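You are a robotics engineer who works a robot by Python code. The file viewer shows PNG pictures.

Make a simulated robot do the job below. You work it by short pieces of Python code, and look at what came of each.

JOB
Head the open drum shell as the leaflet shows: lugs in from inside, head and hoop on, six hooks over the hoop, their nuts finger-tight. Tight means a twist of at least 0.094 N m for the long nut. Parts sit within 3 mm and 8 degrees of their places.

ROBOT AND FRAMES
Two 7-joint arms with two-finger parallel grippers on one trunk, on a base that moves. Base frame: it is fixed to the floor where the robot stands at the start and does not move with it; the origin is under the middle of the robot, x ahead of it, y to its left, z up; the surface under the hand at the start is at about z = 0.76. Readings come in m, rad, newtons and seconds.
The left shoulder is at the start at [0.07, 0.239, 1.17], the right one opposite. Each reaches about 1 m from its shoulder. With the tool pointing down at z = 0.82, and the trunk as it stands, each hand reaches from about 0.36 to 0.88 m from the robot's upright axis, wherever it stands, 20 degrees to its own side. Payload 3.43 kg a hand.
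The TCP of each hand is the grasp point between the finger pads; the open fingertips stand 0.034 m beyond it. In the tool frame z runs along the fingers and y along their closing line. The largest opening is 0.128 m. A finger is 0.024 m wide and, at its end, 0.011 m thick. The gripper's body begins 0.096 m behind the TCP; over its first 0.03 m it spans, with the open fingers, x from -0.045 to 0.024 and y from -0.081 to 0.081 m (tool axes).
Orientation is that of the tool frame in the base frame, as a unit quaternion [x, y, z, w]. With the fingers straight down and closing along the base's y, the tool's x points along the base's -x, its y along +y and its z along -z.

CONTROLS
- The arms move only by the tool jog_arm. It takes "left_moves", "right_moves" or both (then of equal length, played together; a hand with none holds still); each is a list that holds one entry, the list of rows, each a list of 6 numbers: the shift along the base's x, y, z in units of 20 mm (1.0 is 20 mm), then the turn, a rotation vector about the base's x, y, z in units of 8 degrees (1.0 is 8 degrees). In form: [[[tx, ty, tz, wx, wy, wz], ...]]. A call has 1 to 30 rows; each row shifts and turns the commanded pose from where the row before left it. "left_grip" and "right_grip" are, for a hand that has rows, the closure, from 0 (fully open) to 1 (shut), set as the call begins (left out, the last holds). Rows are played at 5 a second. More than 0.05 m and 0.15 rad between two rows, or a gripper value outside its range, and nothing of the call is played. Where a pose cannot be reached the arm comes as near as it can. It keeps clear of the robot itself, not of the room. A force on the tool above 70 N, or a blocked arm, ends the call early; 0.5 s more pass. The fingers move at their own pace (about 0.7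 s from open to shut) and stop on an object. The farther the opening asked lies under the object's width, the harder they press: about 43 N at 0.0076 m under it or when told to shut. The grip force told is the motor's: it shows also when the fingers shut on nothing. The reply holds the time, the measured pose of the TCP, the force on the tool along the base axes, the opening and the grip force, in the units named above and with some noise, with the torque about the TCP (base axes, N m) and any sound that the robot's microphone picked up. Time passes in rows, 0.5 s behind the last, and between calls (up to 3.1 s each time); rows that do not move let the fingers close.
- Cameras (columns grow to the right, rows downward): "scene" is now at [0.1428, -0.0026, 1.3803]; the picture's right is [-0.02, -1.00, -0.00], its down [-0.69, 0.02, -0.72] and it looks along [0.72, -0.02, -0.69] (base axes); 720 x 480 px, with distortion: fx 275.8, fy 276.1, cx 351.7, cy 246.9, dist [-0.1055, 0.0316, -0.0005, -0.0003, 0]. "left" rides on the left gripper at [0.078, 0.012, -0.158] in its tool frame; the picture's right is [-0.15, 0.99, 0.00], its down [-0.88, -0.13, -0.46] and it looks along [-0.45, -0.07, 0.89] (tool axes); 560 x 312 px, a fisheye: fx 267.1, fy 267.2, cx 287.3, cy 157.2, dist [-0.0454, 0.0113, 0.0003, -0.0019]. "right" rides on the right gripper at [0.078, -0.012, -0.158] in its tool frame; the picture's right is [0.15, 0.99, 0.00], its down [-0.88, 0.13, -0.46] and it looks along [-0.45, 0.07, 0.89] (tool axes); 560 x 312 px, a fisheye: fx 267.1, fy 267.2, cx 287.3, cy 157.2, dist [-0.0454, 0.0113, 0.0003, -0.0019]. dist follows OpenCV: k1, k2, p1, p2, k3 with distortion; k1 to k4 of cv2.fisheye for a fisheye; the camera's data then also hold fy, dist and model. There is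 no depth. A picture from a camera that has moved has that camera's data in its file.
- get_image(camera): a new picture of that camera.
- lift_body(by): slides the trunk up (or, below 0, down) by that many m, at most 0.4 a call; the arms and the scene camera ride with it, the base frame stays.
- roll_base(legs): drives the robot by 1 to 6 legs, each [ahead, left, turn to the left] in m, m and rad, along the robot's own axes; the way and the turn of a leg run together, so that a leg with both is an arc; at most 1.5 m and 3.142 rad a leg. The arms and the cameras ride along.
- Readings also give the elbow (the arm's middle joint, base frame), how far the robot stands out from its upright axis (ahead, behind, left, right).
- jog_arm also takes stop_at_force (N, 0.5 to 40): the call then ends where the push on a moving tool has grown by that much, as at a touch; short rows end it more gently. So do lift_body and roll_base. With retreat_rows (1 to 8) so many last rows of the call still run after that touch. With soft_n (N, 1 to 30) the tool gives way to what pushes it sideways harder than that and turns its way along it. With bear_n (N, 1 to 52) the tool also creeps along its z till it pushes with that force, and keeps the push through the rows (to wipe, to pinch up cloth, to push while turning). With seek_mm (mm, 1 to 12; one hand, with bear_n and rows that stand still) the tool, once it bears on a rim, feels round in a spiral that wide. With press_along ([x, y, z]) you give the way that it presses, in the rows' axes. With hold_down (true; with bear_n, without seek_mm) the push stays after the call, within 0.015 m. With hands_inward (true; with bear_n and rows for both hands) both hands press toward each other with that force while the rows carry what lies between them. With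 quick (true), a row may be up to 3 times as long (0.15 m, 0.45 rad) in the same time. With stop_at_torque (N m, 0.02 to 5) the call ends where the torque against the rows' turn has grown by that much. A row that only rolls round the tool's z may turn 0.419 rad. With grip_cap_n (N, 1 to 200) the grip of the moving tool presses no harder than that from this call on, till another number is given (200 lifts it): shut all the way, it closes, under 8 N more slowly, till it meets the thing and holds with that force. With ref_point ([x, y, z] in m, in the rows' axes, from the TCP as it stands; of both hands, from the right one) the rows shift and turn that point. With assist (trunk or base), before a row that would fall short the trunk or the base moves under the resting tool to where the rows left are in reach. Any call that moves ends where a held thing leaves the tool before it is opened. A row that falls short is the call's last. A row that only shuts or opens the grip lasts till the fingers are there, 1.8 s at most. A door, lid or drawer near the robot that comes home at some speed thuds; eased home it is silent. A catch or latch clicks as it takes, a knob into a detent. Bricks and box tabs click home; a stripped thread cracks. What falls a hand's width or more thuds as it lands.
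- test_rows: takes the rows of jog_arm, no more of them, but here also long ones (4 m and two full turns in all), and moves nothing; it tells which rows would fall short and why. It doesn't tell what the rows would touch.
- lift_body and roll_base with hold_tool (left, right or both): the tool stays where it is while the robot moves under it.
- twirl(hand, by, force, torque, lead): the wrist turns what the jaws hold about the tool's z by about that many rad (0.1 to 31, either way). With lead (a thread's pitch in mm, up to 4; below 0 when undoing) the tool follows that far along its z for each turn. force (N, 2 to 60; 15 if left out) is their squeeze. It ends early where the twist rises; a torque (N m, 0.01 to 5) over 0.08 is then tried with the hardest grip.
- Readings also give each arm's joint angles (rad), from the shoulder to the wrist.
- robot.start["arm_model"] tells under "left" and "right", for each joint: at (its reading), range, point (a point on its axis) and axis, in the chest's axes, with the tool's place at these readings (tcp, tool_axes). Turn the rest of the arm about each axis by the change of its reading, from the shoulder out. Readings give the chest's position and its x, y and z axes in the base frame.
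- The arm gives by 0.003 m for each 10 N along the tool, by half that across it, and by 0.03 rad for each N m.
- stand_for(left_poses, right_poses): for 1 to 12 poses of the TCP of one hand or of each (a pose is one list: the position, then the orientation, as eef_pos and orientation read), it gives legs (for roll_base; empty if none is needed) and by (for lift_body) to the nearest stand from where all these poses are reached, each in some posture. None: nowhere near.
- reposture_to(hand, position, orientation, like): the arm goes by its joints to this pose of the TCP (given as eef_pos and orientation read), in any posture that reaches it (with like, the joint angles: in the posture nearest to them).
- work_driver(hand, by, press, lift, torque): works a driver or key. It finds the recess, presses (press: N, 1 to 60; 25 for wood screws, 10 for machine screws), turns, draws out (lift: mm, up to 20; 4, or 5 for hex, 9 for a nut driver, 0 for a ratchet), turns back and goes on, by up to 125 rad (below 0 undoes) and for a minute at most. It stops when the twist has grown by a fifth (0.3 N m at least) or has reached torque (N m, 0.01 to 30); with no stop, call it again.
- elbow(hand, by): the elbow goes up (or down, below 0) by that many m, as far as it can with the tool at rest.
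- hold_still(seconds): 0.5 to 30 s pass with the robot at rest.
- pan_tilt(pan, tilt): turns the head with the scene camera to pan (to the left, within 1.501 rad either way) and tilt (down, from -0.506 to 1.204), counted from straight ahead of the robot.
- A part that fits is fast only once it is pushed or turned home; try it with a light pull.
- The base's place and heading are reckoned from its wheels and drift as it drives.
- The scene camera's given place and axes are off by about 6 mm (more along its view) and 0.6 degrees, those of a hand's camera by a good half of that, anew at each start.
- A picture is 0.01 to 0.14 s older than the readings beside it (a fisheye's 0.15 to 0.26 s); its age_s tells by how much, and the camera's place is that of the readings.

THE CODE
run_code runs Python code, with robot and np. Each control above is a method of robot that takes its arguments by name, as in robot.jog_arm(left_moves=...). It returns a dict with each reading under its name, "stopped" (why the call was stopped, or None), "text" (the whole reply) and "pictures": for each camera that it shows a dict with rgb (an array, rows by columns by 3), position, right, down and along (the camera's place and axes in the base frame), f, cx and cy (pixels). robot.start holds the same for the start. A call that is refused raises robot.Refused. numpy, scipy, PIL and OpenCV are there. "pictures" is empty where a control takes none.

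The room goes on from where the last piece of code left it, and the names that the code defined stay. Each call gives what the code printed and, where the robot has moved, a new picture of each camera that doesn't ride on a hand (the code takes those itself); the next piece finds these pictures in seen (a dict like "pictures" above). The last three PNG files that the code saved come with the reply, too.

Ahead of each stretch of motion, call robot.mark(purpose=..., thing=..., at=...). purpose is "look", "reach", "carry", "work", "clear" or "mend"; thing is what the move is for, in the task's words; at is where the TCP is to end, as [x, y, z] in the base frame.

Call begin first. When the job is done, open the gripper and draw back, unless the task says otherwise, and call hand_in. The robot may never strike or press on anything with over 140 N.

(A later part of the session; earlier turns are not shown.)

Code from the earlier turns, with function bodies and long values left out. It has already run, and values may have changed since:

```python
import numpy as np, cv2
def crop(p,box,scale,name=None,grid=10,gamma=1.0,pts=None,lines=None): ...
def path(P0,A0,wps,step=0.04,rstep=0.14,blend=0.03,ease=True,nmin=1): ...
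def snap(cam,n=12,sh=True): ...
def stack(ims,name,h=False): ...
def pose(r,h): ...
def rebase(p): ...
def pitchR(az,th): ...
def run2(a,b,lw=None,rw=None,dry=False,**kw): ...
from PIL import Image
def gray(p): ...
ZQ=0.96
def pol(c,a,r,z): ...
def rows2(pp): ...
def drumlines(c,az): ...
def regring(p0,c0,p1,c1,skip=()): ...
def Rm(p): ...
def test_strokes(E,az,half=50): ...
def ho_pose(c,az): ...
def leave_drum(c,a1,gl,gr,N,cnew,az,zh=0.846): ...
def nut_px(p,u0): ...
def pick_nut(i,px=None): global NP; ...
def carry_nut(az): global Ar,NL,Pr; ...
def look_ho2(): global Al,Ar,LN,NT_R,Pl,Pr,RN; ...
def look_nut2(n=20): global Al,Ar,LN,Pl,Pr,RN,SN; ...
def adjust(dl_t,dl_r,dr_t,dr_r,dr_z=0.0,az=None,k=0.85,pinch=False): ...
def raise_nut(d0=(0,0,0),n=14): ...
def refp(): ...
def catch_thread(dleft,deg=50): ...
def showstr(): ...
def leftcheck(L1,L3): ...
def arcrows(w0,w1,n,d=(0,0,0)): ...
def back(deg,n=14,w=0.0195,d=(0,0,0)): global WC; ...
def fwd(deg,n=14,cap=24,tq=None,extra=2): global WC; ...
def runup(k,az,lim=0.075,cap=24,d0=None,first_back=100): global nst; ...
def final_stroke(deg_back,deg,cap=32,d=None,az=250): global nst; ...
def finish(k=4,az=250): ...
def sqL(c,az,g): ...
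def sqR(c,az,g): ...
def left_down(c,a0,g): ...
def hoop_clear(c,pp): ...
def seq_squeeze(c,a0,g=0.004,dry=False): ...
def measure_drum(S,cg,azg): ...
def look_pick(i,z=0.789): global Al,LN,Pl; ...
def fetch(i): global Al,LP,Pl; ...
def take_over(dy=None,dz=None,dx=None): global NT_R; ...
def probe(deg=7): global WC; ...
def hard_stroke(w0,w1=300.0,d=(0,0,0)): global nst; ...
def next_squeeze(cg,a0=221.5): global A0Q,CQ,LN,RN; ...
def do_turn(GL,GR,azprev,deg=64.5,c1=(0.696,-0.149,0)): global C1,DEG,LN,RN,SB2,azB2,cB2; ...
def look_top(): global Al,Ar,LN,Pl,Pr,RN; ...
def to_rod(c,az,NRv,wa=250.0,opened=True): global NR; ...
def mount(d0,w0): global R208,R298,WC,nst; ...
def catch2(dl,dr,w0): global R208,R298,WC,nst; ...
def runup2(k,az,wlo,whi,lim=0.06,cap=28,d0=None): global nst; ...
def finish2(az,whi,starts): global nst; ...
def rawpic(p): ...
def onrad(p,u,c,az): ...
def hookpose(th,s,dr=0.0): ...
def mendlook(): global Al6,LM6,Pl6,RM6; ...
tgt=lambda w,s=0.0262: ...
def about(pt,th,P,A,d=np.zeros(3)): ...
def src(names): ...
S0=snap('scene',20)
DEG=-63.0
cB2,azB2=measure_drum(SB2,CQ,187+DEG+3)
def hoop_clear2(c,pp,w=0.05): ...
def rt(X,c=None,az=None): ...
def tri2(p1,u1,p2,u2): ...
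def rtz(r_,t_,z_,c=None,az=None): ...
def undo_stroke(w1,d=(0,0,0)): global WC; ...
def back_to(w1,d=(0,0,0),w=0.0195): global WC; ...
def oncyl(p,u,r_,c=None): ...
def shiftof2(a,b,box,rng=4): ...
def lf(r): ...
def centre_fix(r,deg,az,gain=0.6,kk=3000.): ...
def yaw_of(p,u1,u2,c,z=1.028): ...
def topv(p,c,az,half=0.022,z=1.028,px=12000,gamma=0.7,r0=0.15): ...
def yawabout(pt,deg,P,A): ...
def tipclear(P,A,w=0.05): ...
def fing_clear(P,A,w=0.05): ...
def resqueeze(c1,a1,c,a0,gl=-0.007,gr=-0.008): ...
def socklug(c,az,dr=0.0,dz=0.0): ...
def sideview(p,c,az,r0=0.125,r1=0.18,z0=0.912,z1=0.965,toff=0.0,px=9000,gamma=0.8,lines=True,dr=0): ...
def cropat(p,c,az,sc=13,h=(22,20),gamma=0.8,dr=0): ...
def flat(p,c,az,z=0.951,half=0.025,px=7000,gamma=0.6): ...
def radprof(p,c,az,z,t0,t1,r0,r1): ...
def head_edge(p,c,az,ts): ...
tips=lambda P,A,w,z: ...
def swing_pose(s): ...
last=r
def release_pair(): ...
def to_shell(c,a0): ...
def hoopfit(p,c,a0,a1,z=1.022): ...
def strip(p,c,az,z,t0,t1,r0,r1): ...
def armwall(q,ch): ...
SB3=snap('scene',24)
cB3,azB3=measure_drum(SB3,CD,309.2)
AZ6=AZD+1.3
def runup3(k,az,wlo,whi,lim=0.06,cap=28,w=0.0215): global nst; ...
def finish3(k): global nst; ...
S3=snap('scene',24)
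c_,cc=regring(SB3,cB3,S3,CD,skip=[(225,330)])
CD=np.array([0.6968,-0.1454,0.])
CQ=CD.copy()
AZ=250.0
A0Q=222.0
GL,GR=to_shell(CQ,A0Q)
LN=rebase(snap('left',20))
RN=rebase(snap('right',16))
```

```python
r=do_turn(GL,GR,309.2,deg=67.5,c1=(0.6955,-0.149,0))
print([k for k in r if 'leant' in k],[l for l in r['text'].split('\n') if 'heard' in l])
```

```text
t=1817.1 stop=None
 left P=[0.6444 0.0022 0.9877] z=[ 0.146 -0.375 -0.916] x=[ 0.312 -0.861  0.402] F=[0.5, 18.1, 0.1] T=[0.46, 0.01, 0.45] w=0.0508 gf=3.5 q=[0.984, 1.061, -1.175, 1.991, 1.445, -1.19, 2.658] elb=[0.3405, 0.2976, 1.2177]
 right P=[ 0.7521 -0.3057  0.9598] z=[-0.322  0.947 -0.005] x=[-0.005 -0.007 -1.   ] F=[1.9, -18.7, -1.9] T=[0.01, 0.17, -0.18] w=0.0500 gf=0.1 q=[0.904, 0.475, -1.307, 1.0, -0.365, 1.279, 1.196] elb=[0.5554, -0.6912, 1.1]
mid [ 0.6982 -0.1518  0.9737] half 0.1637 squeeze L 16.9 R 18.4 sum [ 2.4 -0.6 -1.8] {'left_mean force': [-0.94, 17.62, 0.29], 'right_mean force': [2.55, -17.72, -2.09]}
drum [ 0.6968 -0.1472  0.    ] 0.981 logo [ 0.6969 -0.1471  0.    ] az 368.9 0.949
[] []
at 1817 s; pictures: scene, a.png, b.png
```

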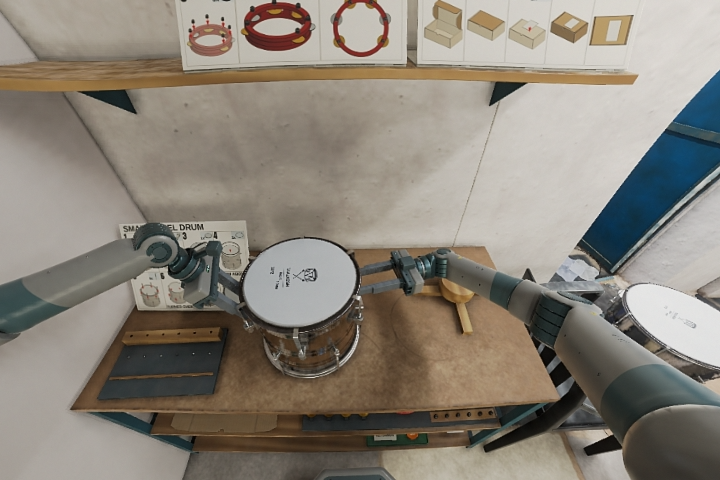

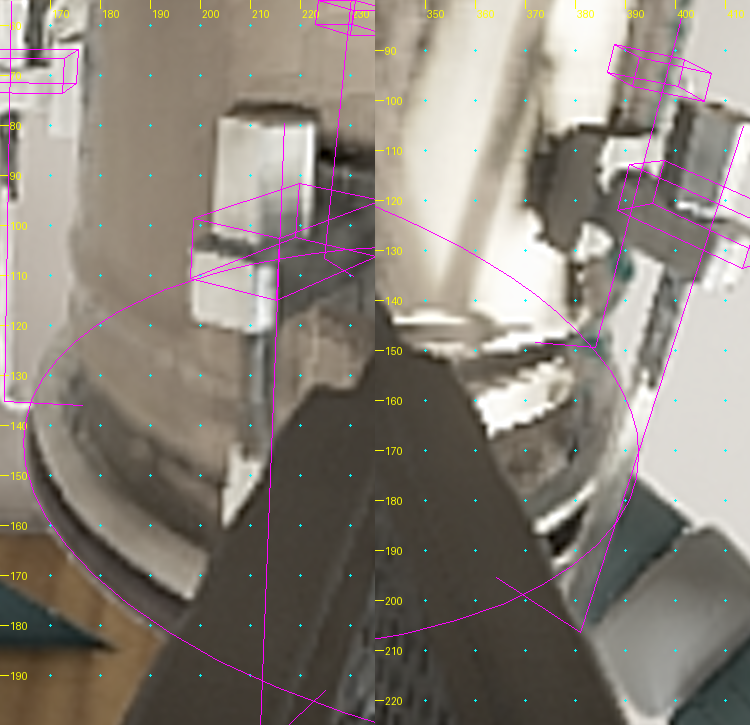

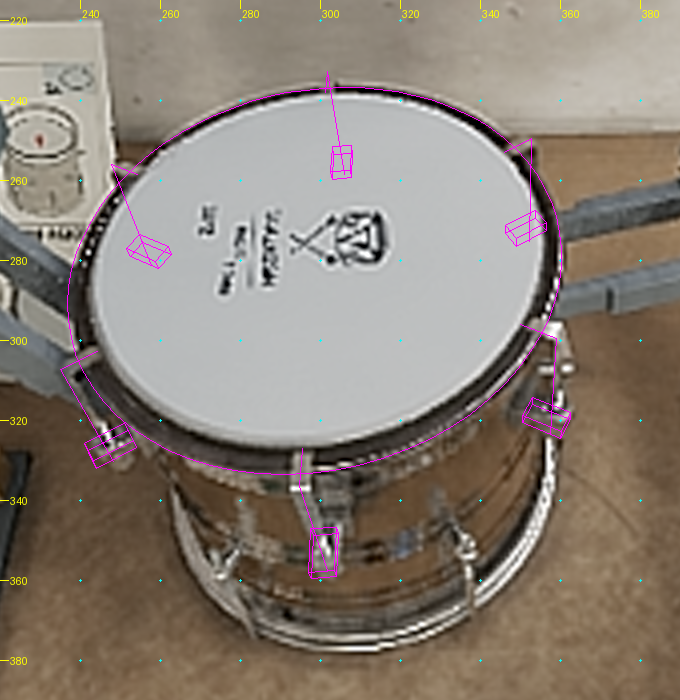

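```python
CD=np.r_[cB2[:2],0]; AZ=309.7; aE=A0Q+DEG; cE=np.array([0.6955,-0.149,0])
Pl0,Al0=pose(last,'left'); Pr0,Ar0=pose(last,'right')
# commanded poses lie 7-8 mm inside the shell
PLc,ALc=sqL(cE,aE-180,-0.007); PRc,ARc=sqR(cE,aE,-0.008)
PL1,AL1=sqL(cE,aE-180,0.012); upL=pol(cE,aE-180+4,0.215,1.075); AU=pitchR(aE-180+4,90+24)
pa=path(PLc,ALc,[(PL1,AL1),(upL,AU)],blend=0.008,step=0.02)
PR1,AR1=sqR(cE,aE,0.02); PR2=pol(cE,aE-3,0.25,0.965); AR2=pitchR(aE-3+180,4)
pb=path(PRc,ARc,[(PR1,AR1),(PR2,AR2)],blend=0.008,step=0.02,nmin=len(pa)-1)
print(len(pa),len(pb)); print(hoop_clear2(CD,pa)); print(np.round([fing_clear(P,A) for P,A in pa],3)); print(np.round([fing_clear(P,A) for P,A in pb],3))
run2(rows2(pa),rows2(pb),dry=True)
```

```text
9 9
[0.0011 0.0089 0.0177 0.0184 0.0192 0.0216 0.0294 0.0396 0.0455]
[0.005 0.005 0.005 0.003 0.006 0.011 0.018 0.027 0.034]
[0.009 0.009 0.009 0.013 0.023 0.035 0.048 0.06  0.066]
8 every row is in reach
at 1817 s; pictures: scene
```

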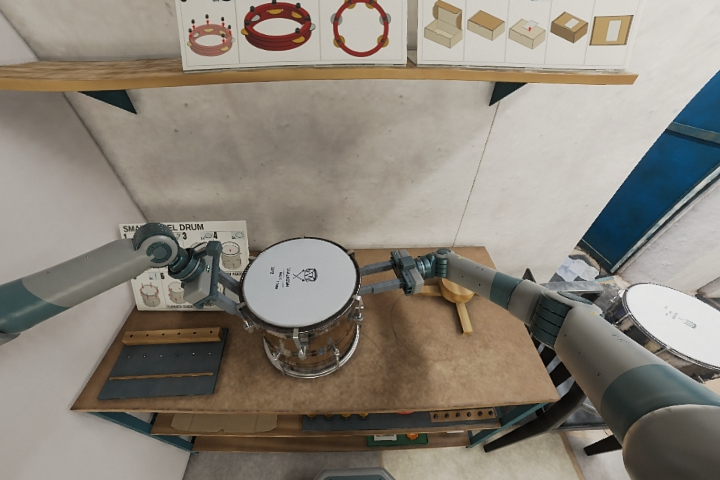

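```python
PL1,AL1=sqL(cE,aE-180-1.5,0.012); upL=pol(cE,aE-180-3,0.215,1.075); AU=pitchR(aE-180-1,90+24)
pa=path(PLc,ALc,[(PL1,AL1),(upL,AU)],blend=0.008,step=0.02)
print(np.round([fing_clear(P,A) for P,A in pa],3))
assert min(fing_clear(P,A) for P,A in pa)>0.0045
robot.mark(purpose='clear',thing='drum shell',at=[float(v) for v in PR2])
r=run2(rows2(pa),rows2(pb)); print([k for k in r if 'leant' in k],[l for l in r['text'].split('\n') if 'heard' in l])
LN=rebase(snap('left',20)); RN=rebase(snap('right',20)); S5=snap('scene',24)
cB5,azB5=measure_drum(S5,CD,368.9)
stack([topv(LN,CD,70.0,px=11000,z=1.031,half=0.026),topv(LN,CD,130.0,px=11000,z=1.031,half=0.026)],'a.png',h=True)
Image.fromarray(np.clip(np.array(RN['rgb']),0,255).astype(np.uint8)).resize((1680,936),Image.BICUBIC).save('b.png')
Image.fromarray(np.clip(np.array(LN['rgb']),0,255).astype(np.uint8)).resize((1400,780),Image.BICUBIC).save('c.png')
```

```text
[0.005 0.007 0.01  0.012 0.017 0.022 0.029 0.038 0.043]
t=1819.4 stop=None
 left P=[0.6332 0.0574 1.0766] z=[ 0.13  -0.388 -0.912] x=[ 0.285 -0.867  0.409] F=[0.0, -0.5, 0.3] T=[0.0, -0.06, 0.02] w=0.0503 gf=0.1 q=[1.082, 1.185, -1.073, 1.983, 1.663, -1.328, 2.515] elb=[0.3117, 0.324, 1.2605]
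 right P=[ 0.7685 -0.3894  0.9663] z=[-0.285  0.956 -0.07 ] x=[ 0.018 -0.068 -0.998] F=[0.2, -0.3, -0.5] T=[0.04, 0.02, 0.02] w=0.0502 gf=0.1 q=[0.923, 0.602, -1.3, 1.012, -0.38, 1.335, 1.204] elb=[0.5466, -0.7408, 1.1211]
[] []
drum [ 0.6967 -0.147   0.    ] 0.981 logo [ 0.697  -0.1469  0.    ] az 368.9 0.955
at 1819 s; pictures: scene, a.png, b.png, c.png
```

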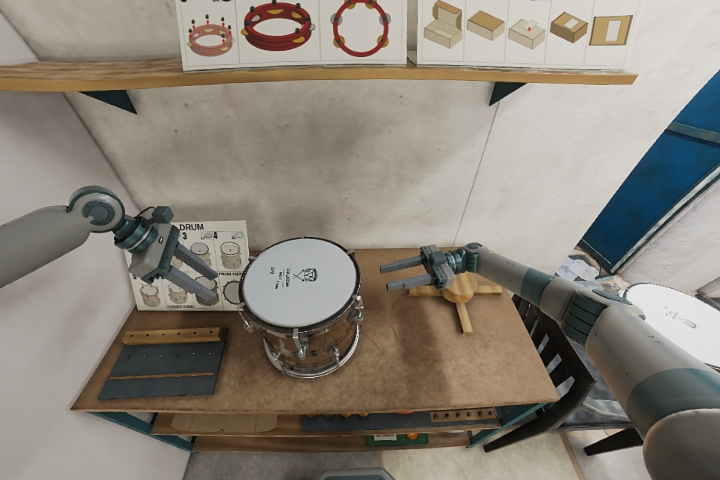

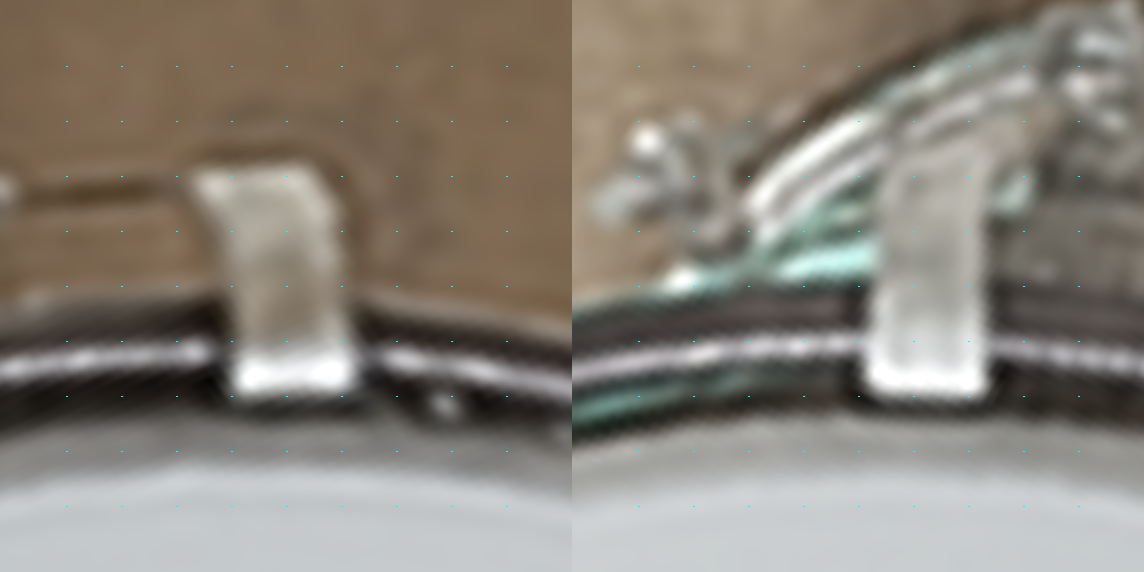

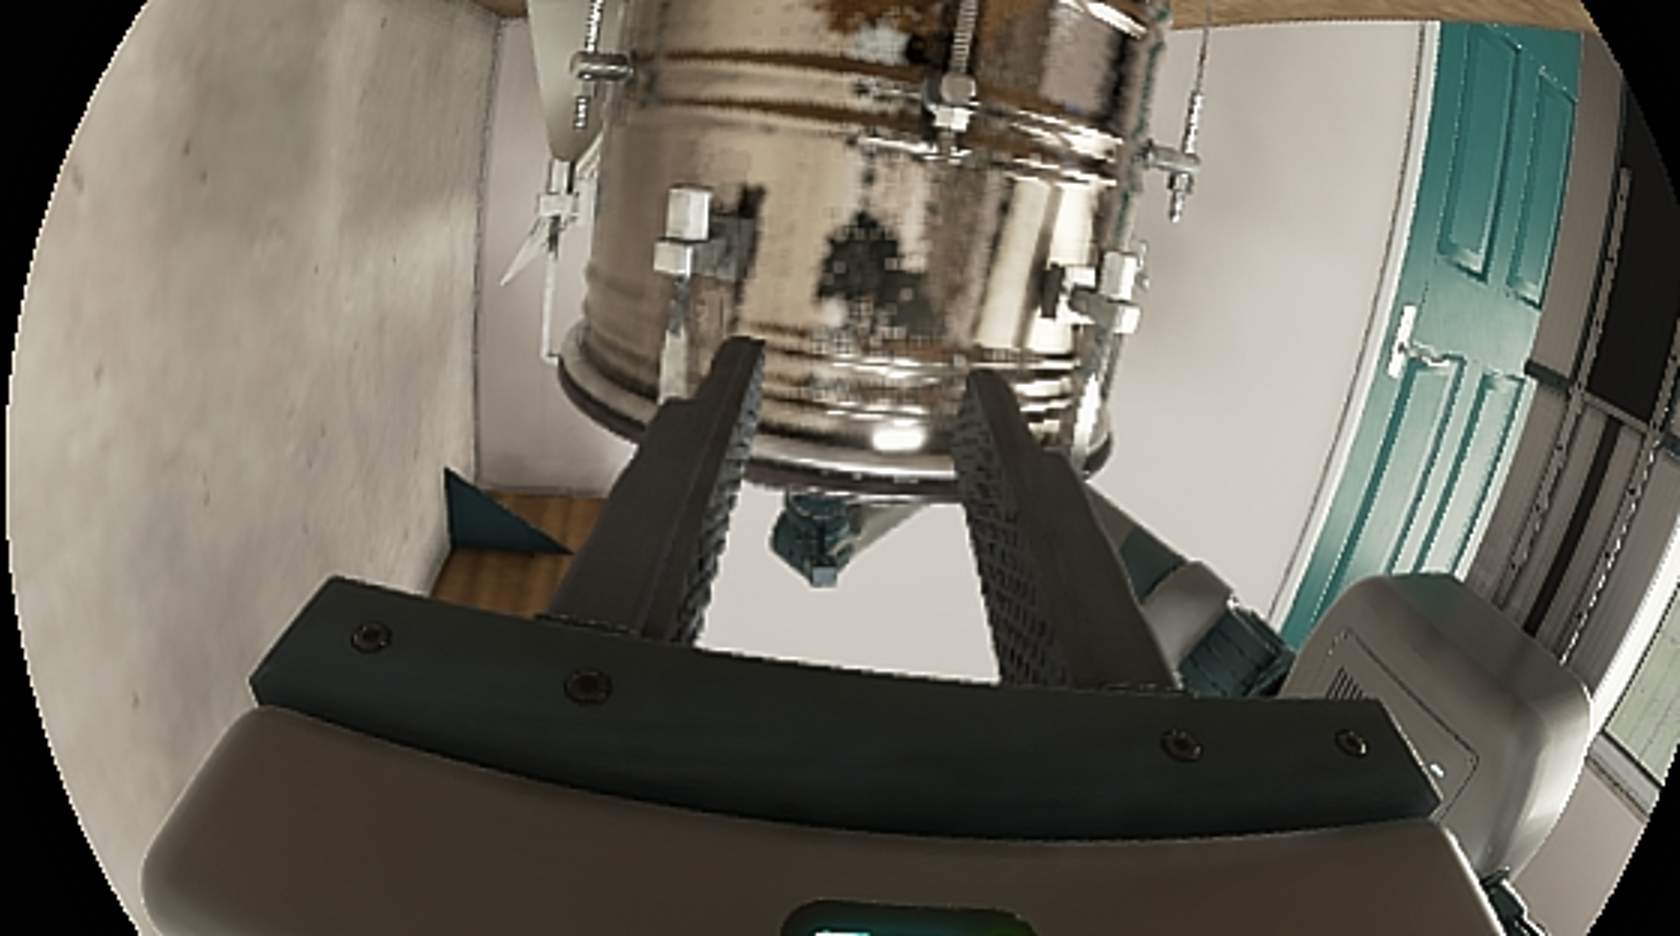

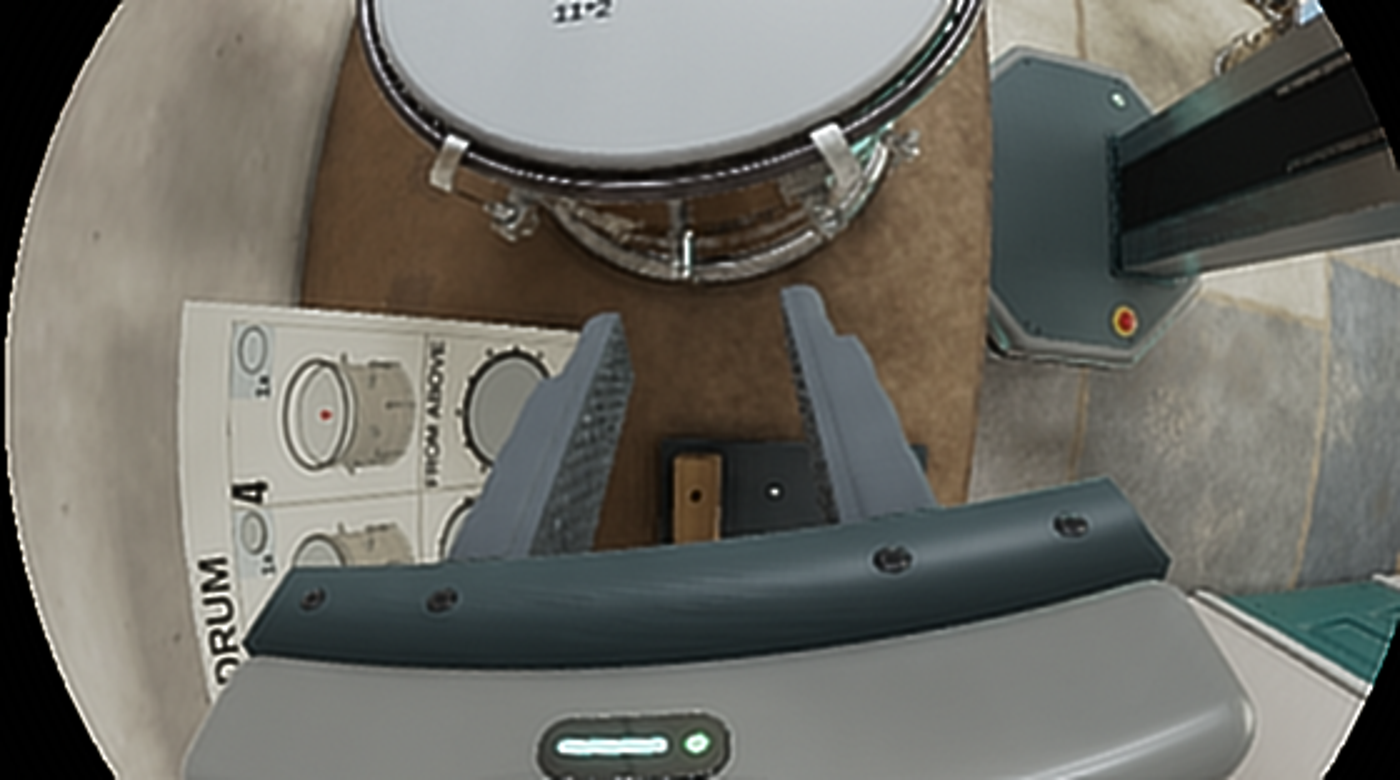

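```python
Pl0,Al0=pose(last,'left'); Pr0,Ar0=pose(last,'right')
PLf=pol(CD,124,0.28,1.12); ALf=pitchR(122,90+28)
PRf=pol(CD,275,0.28,1.02); ARf=pitchR(277+180,16)
pa=path(Pl0,Al0,[(PLf,ALf)],step=0.022); pb=path(Pr0,Ar0,[(PRf,ARf)],step=0.022,nmin=len(pa)-1)
print(len(pa),len(pb),np.round([fing_clear(P,A,0.128) for P,A in pa],3),np.round([fing_clear(P,A,0.128) for P,A in pb],3))
assert min(fing_clear(P,A,0.128) for P,A in pa+pb)>0.025
robot.mark(purpose='clear',thing='drum',at=[float(v) for v in PRf])
r=run2(rows2(pa),rows2(pb),lw=0.128,rw=0.128); print([k for k in r if 'leant' in k],[l for l in r['text'].split('\n') if 'heard' in l])
LN=rebase(snap('left',24)); RN=rebase(snap('right',24)); S6=snap('scene',32)
stack([topv(LN,CD,a_,px=9000,z=1.031,half=0.026) for a_ in (70.,130.,190.)],'a.png',h=True)
Image.fromarray(np.clip(np.array(RN['rgb']),0,255).astype(np.uint8)[::-1,::-1][120:312,130:430]).resize((1500,960),Image.BICUBIC).save('b.png')
Image.fromarray(np.clip(np.array(S6['rgb']),0,255).astype(np.uint8)[210:410,90:380]).resize((1595,1100),Image.BICUBIC).save('c.png')
```

```text
7 7 [0.038 0.045 0.06  0.077 0.094 0.112 0.12 ] [0.063 0.066 0.073 0.08  0.088 0.092 0.093]
t=1821.3 stop=None
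 left P=[0.5404 0.0859 1.1211] z=[ 0.246 -0.401 -0.883] x=[ 0.467 -0.749  0.47 ] F=[0.2, -0.2, -0.8] T=[-0.01, 0.01, -0.01] w=0.1276 gf=0.0 q=[1.018, 1.513, -1.014, 2.253, 1.745, -1.143, 2.717] elb=[0.1886, 0.3495, 1.3261]
 right P=[ 0.7215 -0.4259  1.0179] z=[-0.11   0.955 -0.277] x=[ 0.031 -0.275 -0.961] F=[-0.3, -0.8, 0.5] T=[-0.01, 0.02, 0.02] w=0.1277 gf=0.0 q=[0.977, 0.934, -1.365, 1.602, -0.508, 0.867, 1.456] elb=[0.4941, -0.8544, 1.1872]
[] []
at 1821 s; pictures: scene, a.png, b.png, c.png
```

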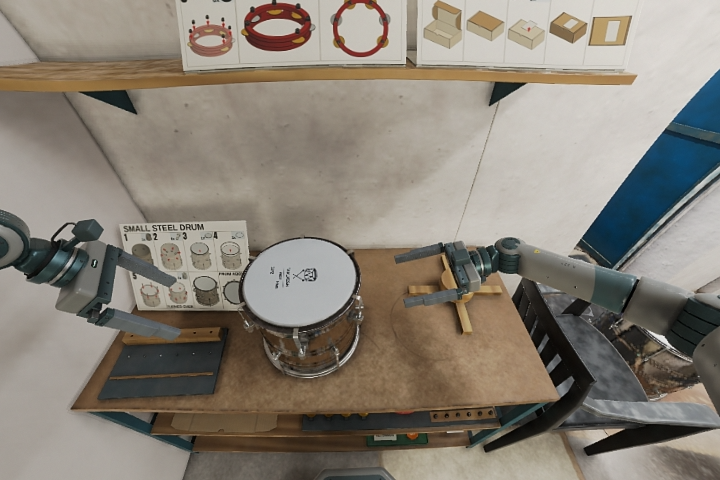

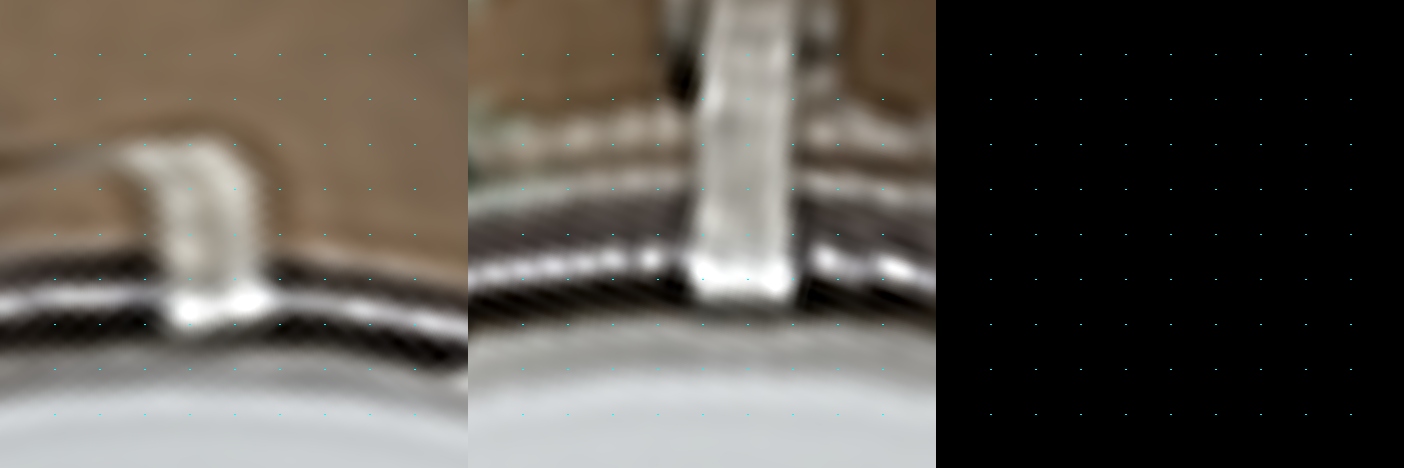

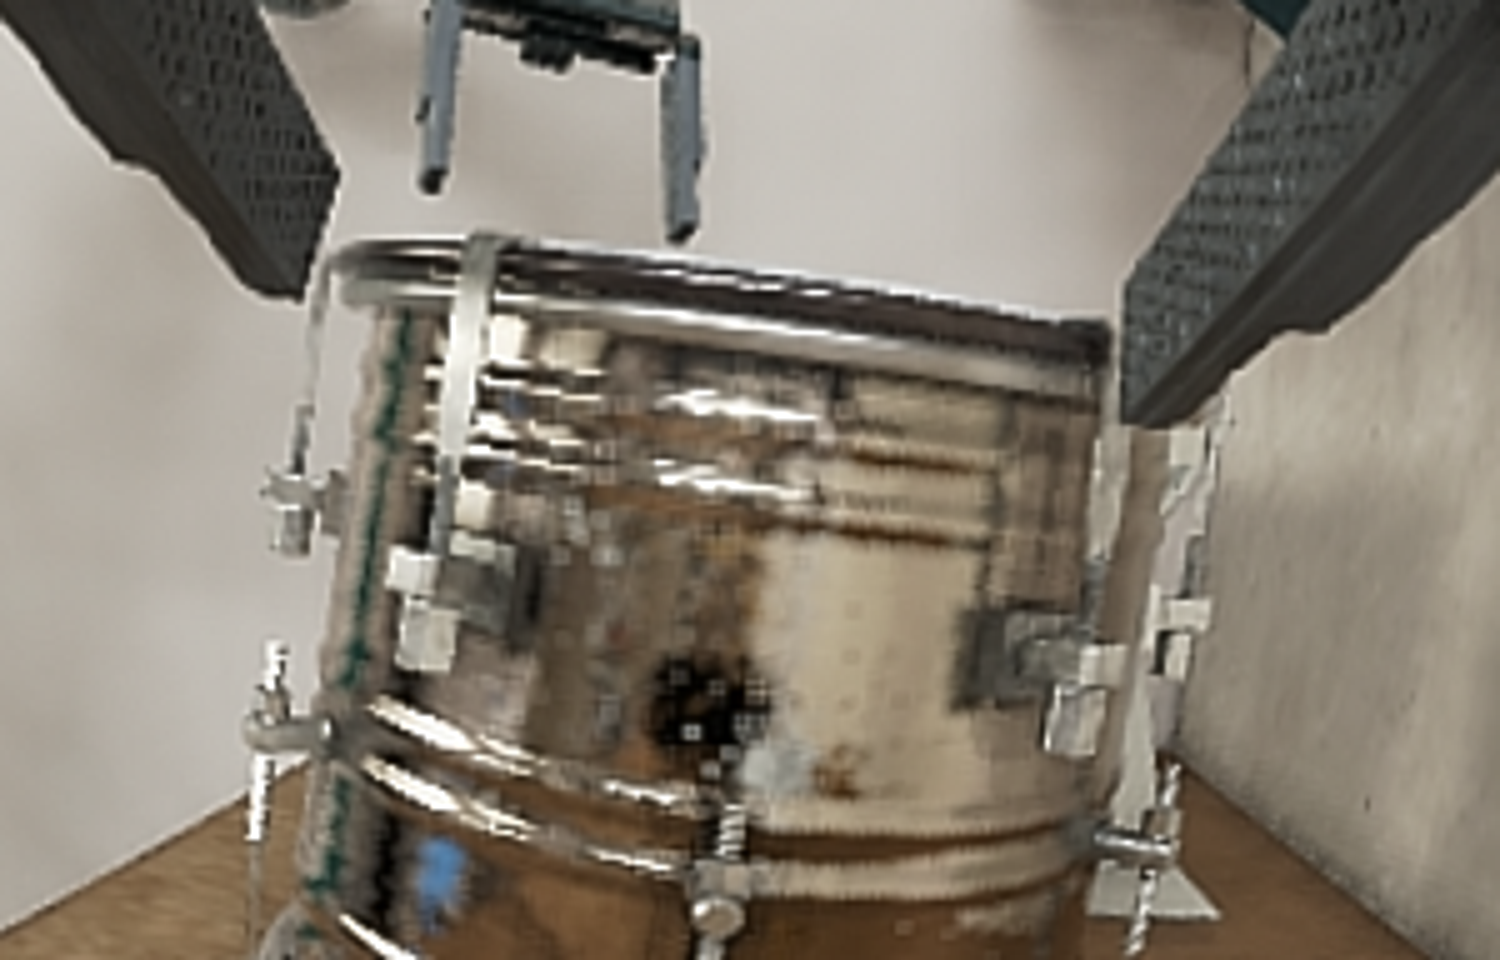

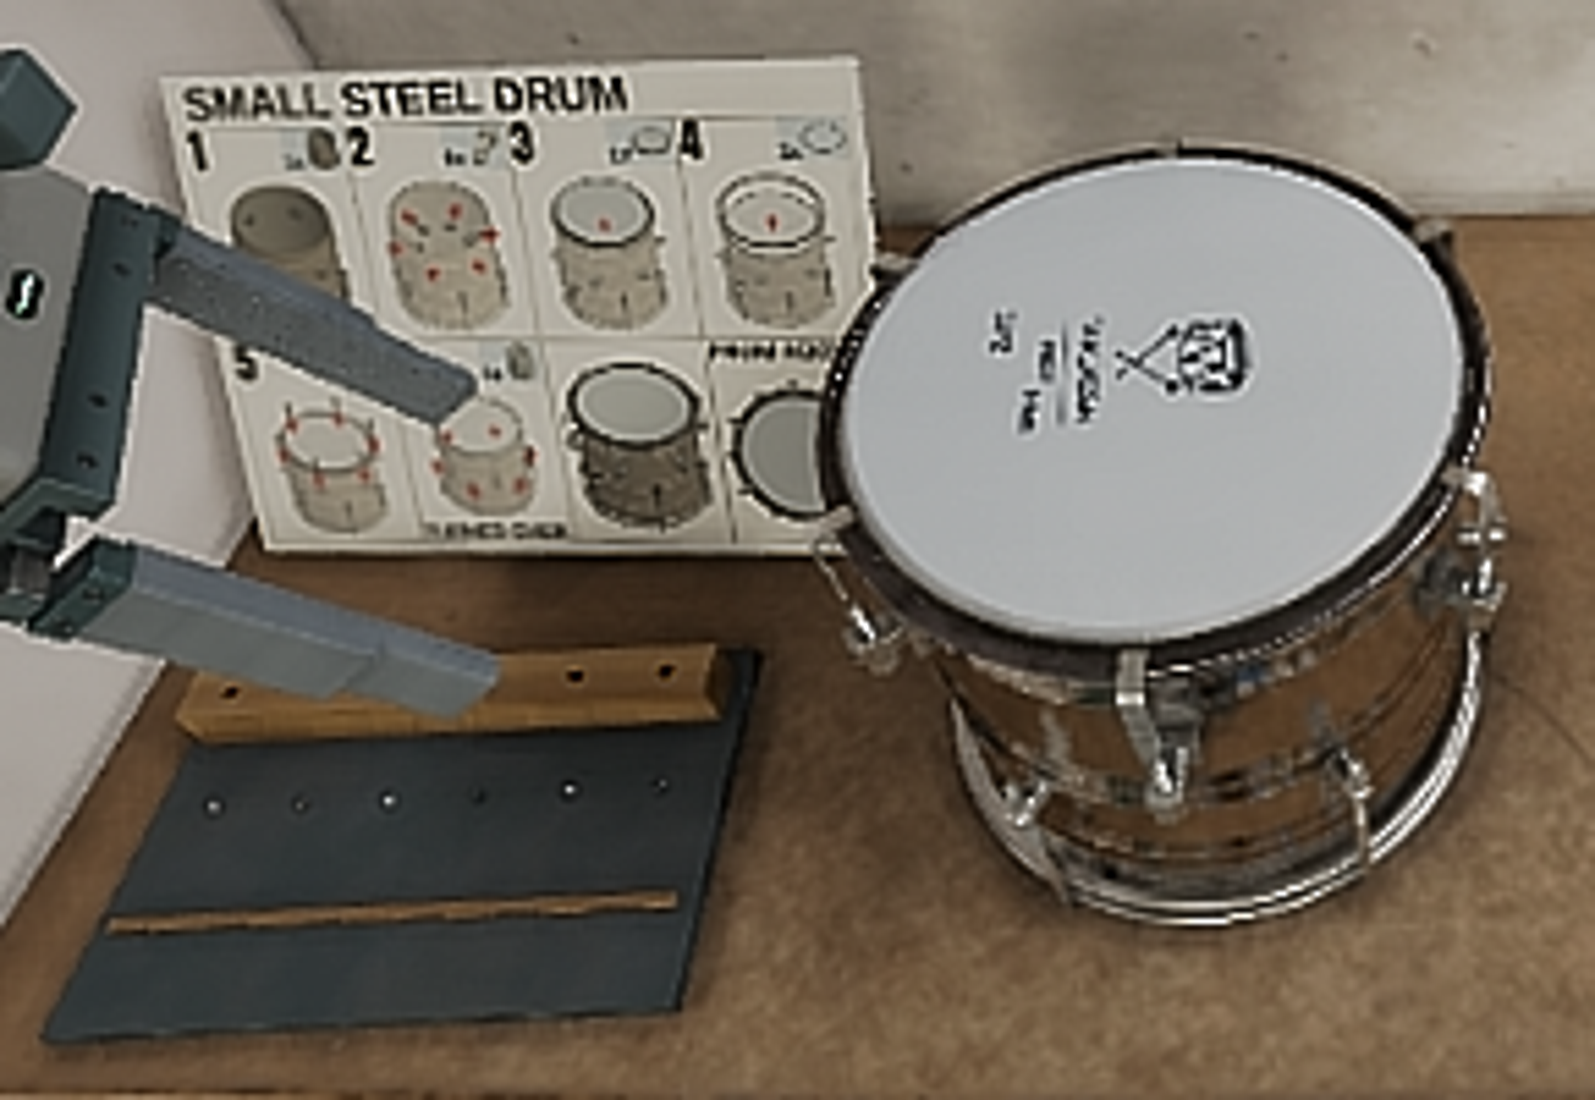

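```python
r=robot.hold_still(seconds=30); print([l for l in r['text'].split('\n') if 'heard' in l or 'stops' in l])
LN2=rebase(snap('left',24)); RN2=rebase(snap('right',24)); S7_=snap('scene',32)
def z(p,box,s): 
    a=np.clip(np.array(p['rgb']),0,255).astype(np.uint8)[box[1]:box[3],box[0]:box[2]]; return Image.fromarray(a).resize((a.shape[1]*s,a.shape[0]*s),Image.BICUBIC)
stack([z(S6,(225,225,375,385),5),z(S7_,(225,225,375,385),5)],'a.png',h=True)
stack([z(RN,(170,20,390,160),4).rotate(180),z(RN2,(170,20,390,160),4).rotate(180)],'b.png',h=True)
stack([z(S0,(0,0,720,480),1),z(S7_,(0,0,720,480),1)],'c.png',h=True)
print(measure_drum(S7_,CD,368.9))
d=np.abs(gray(S6)-gray(S7_))[225:385,225:375]; print(d.max(),np.percentile(d,99.5))
```

```text
['stops so far: 1, the hardest at 75 N']
drum [ 0.6967 -0.147   0.    ] 0.979 logo [ 0.6968 -0.147   0.    ] az 368.8 0.965
(array([ 0.6967, -0.147 ,  0.    ]), np.float64(368.79211217142637))
129.95288340250653 34.980646915436004
at 1851 s; pictures: scene, a.png, b.png, c.png
```

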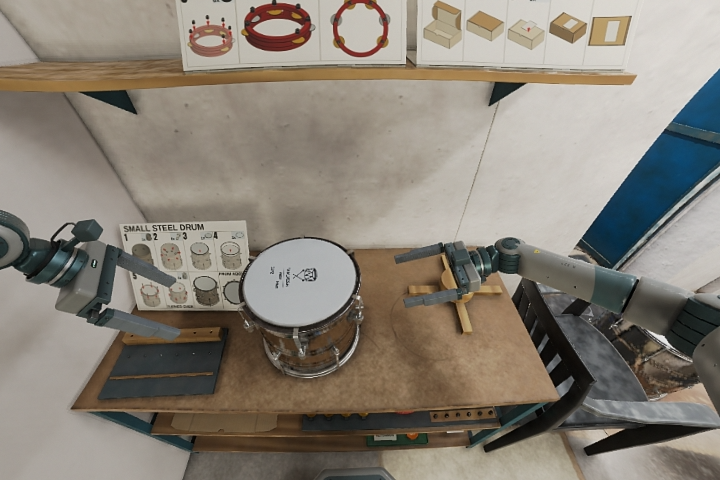

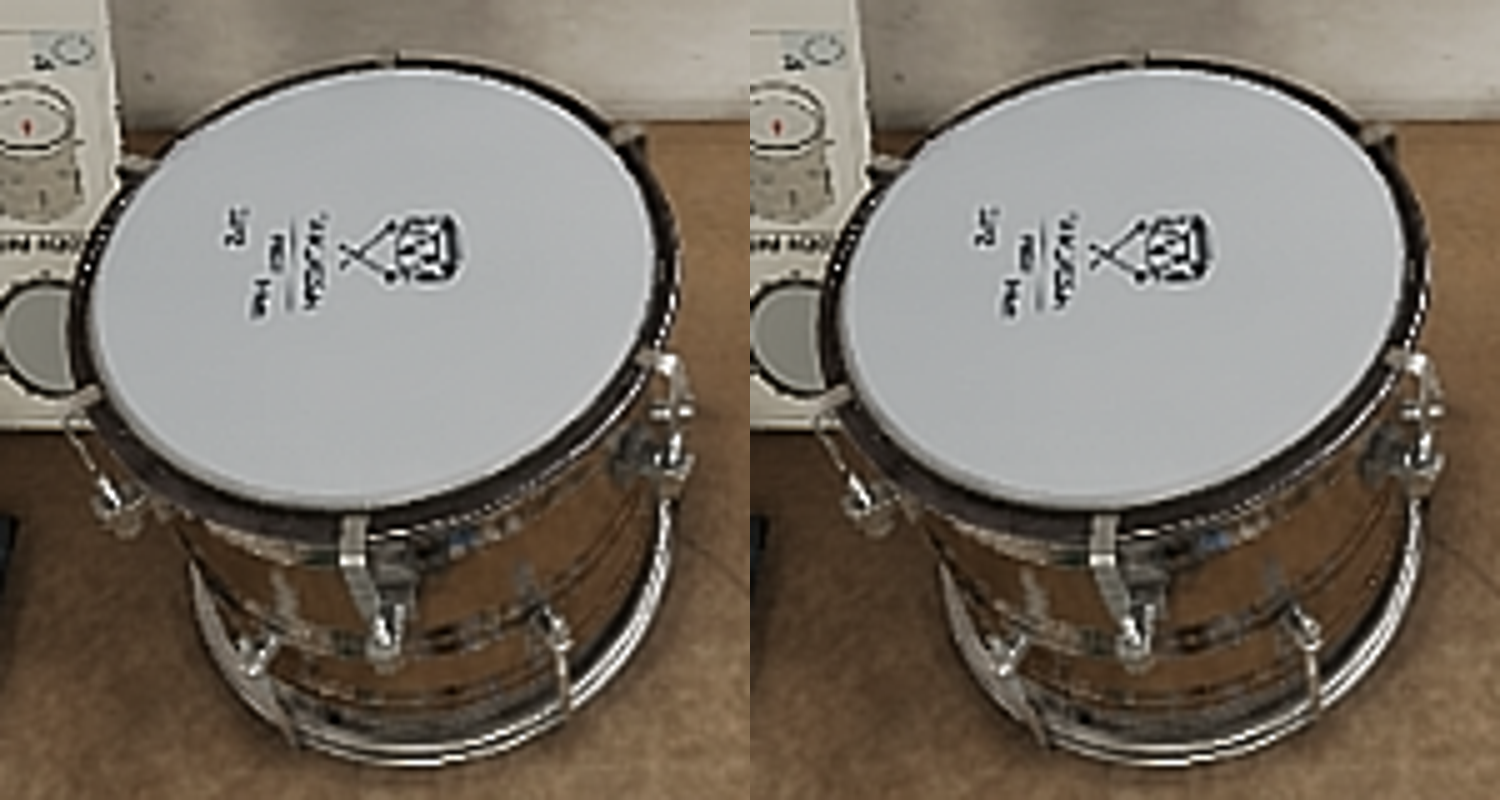

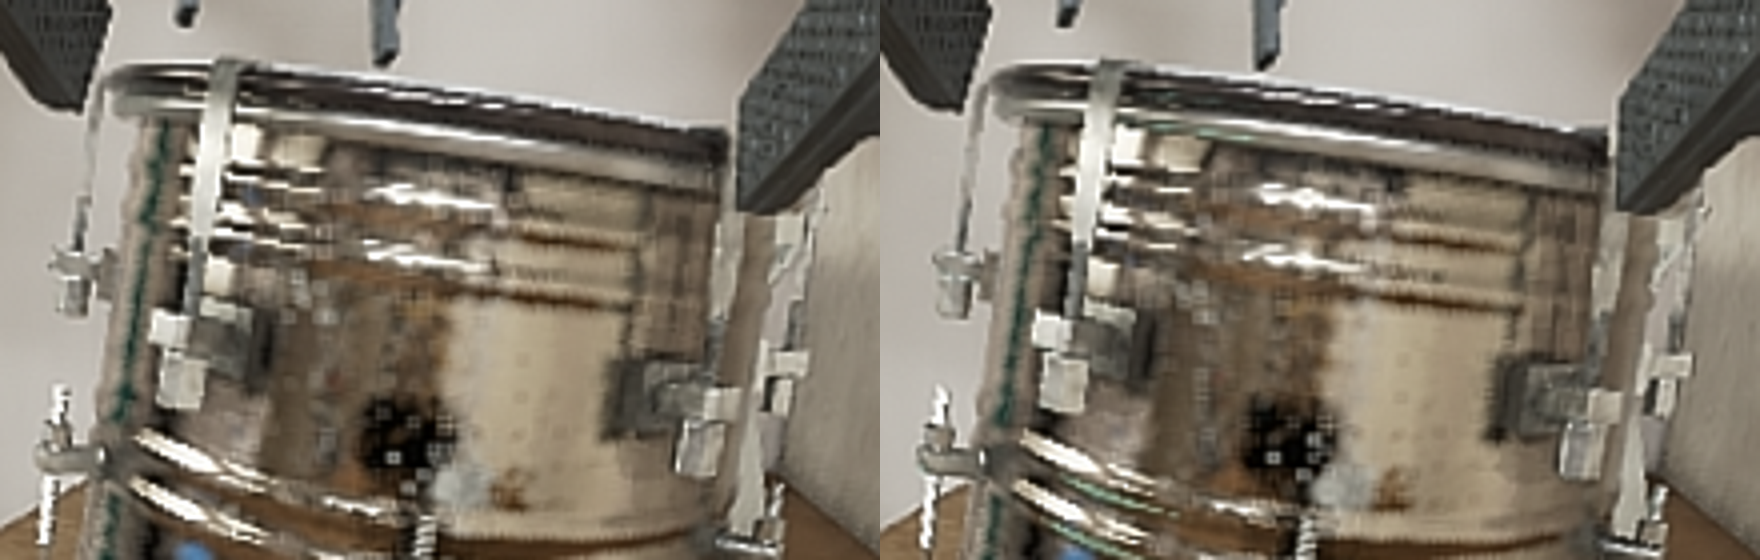

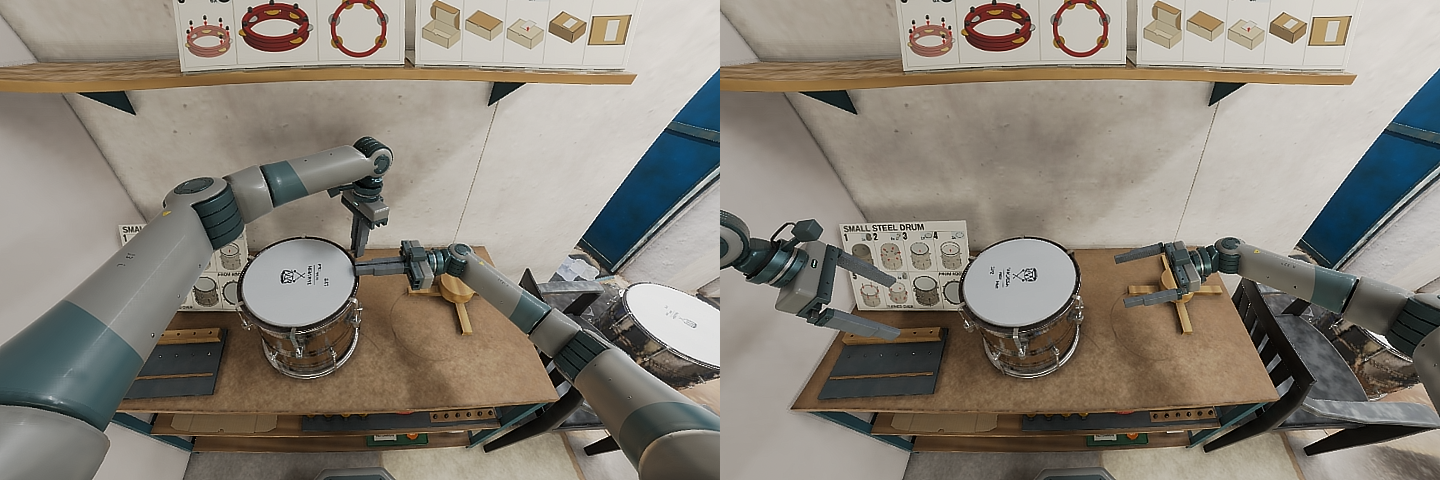

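Request:
hand_in()

```text
Handed in.
```

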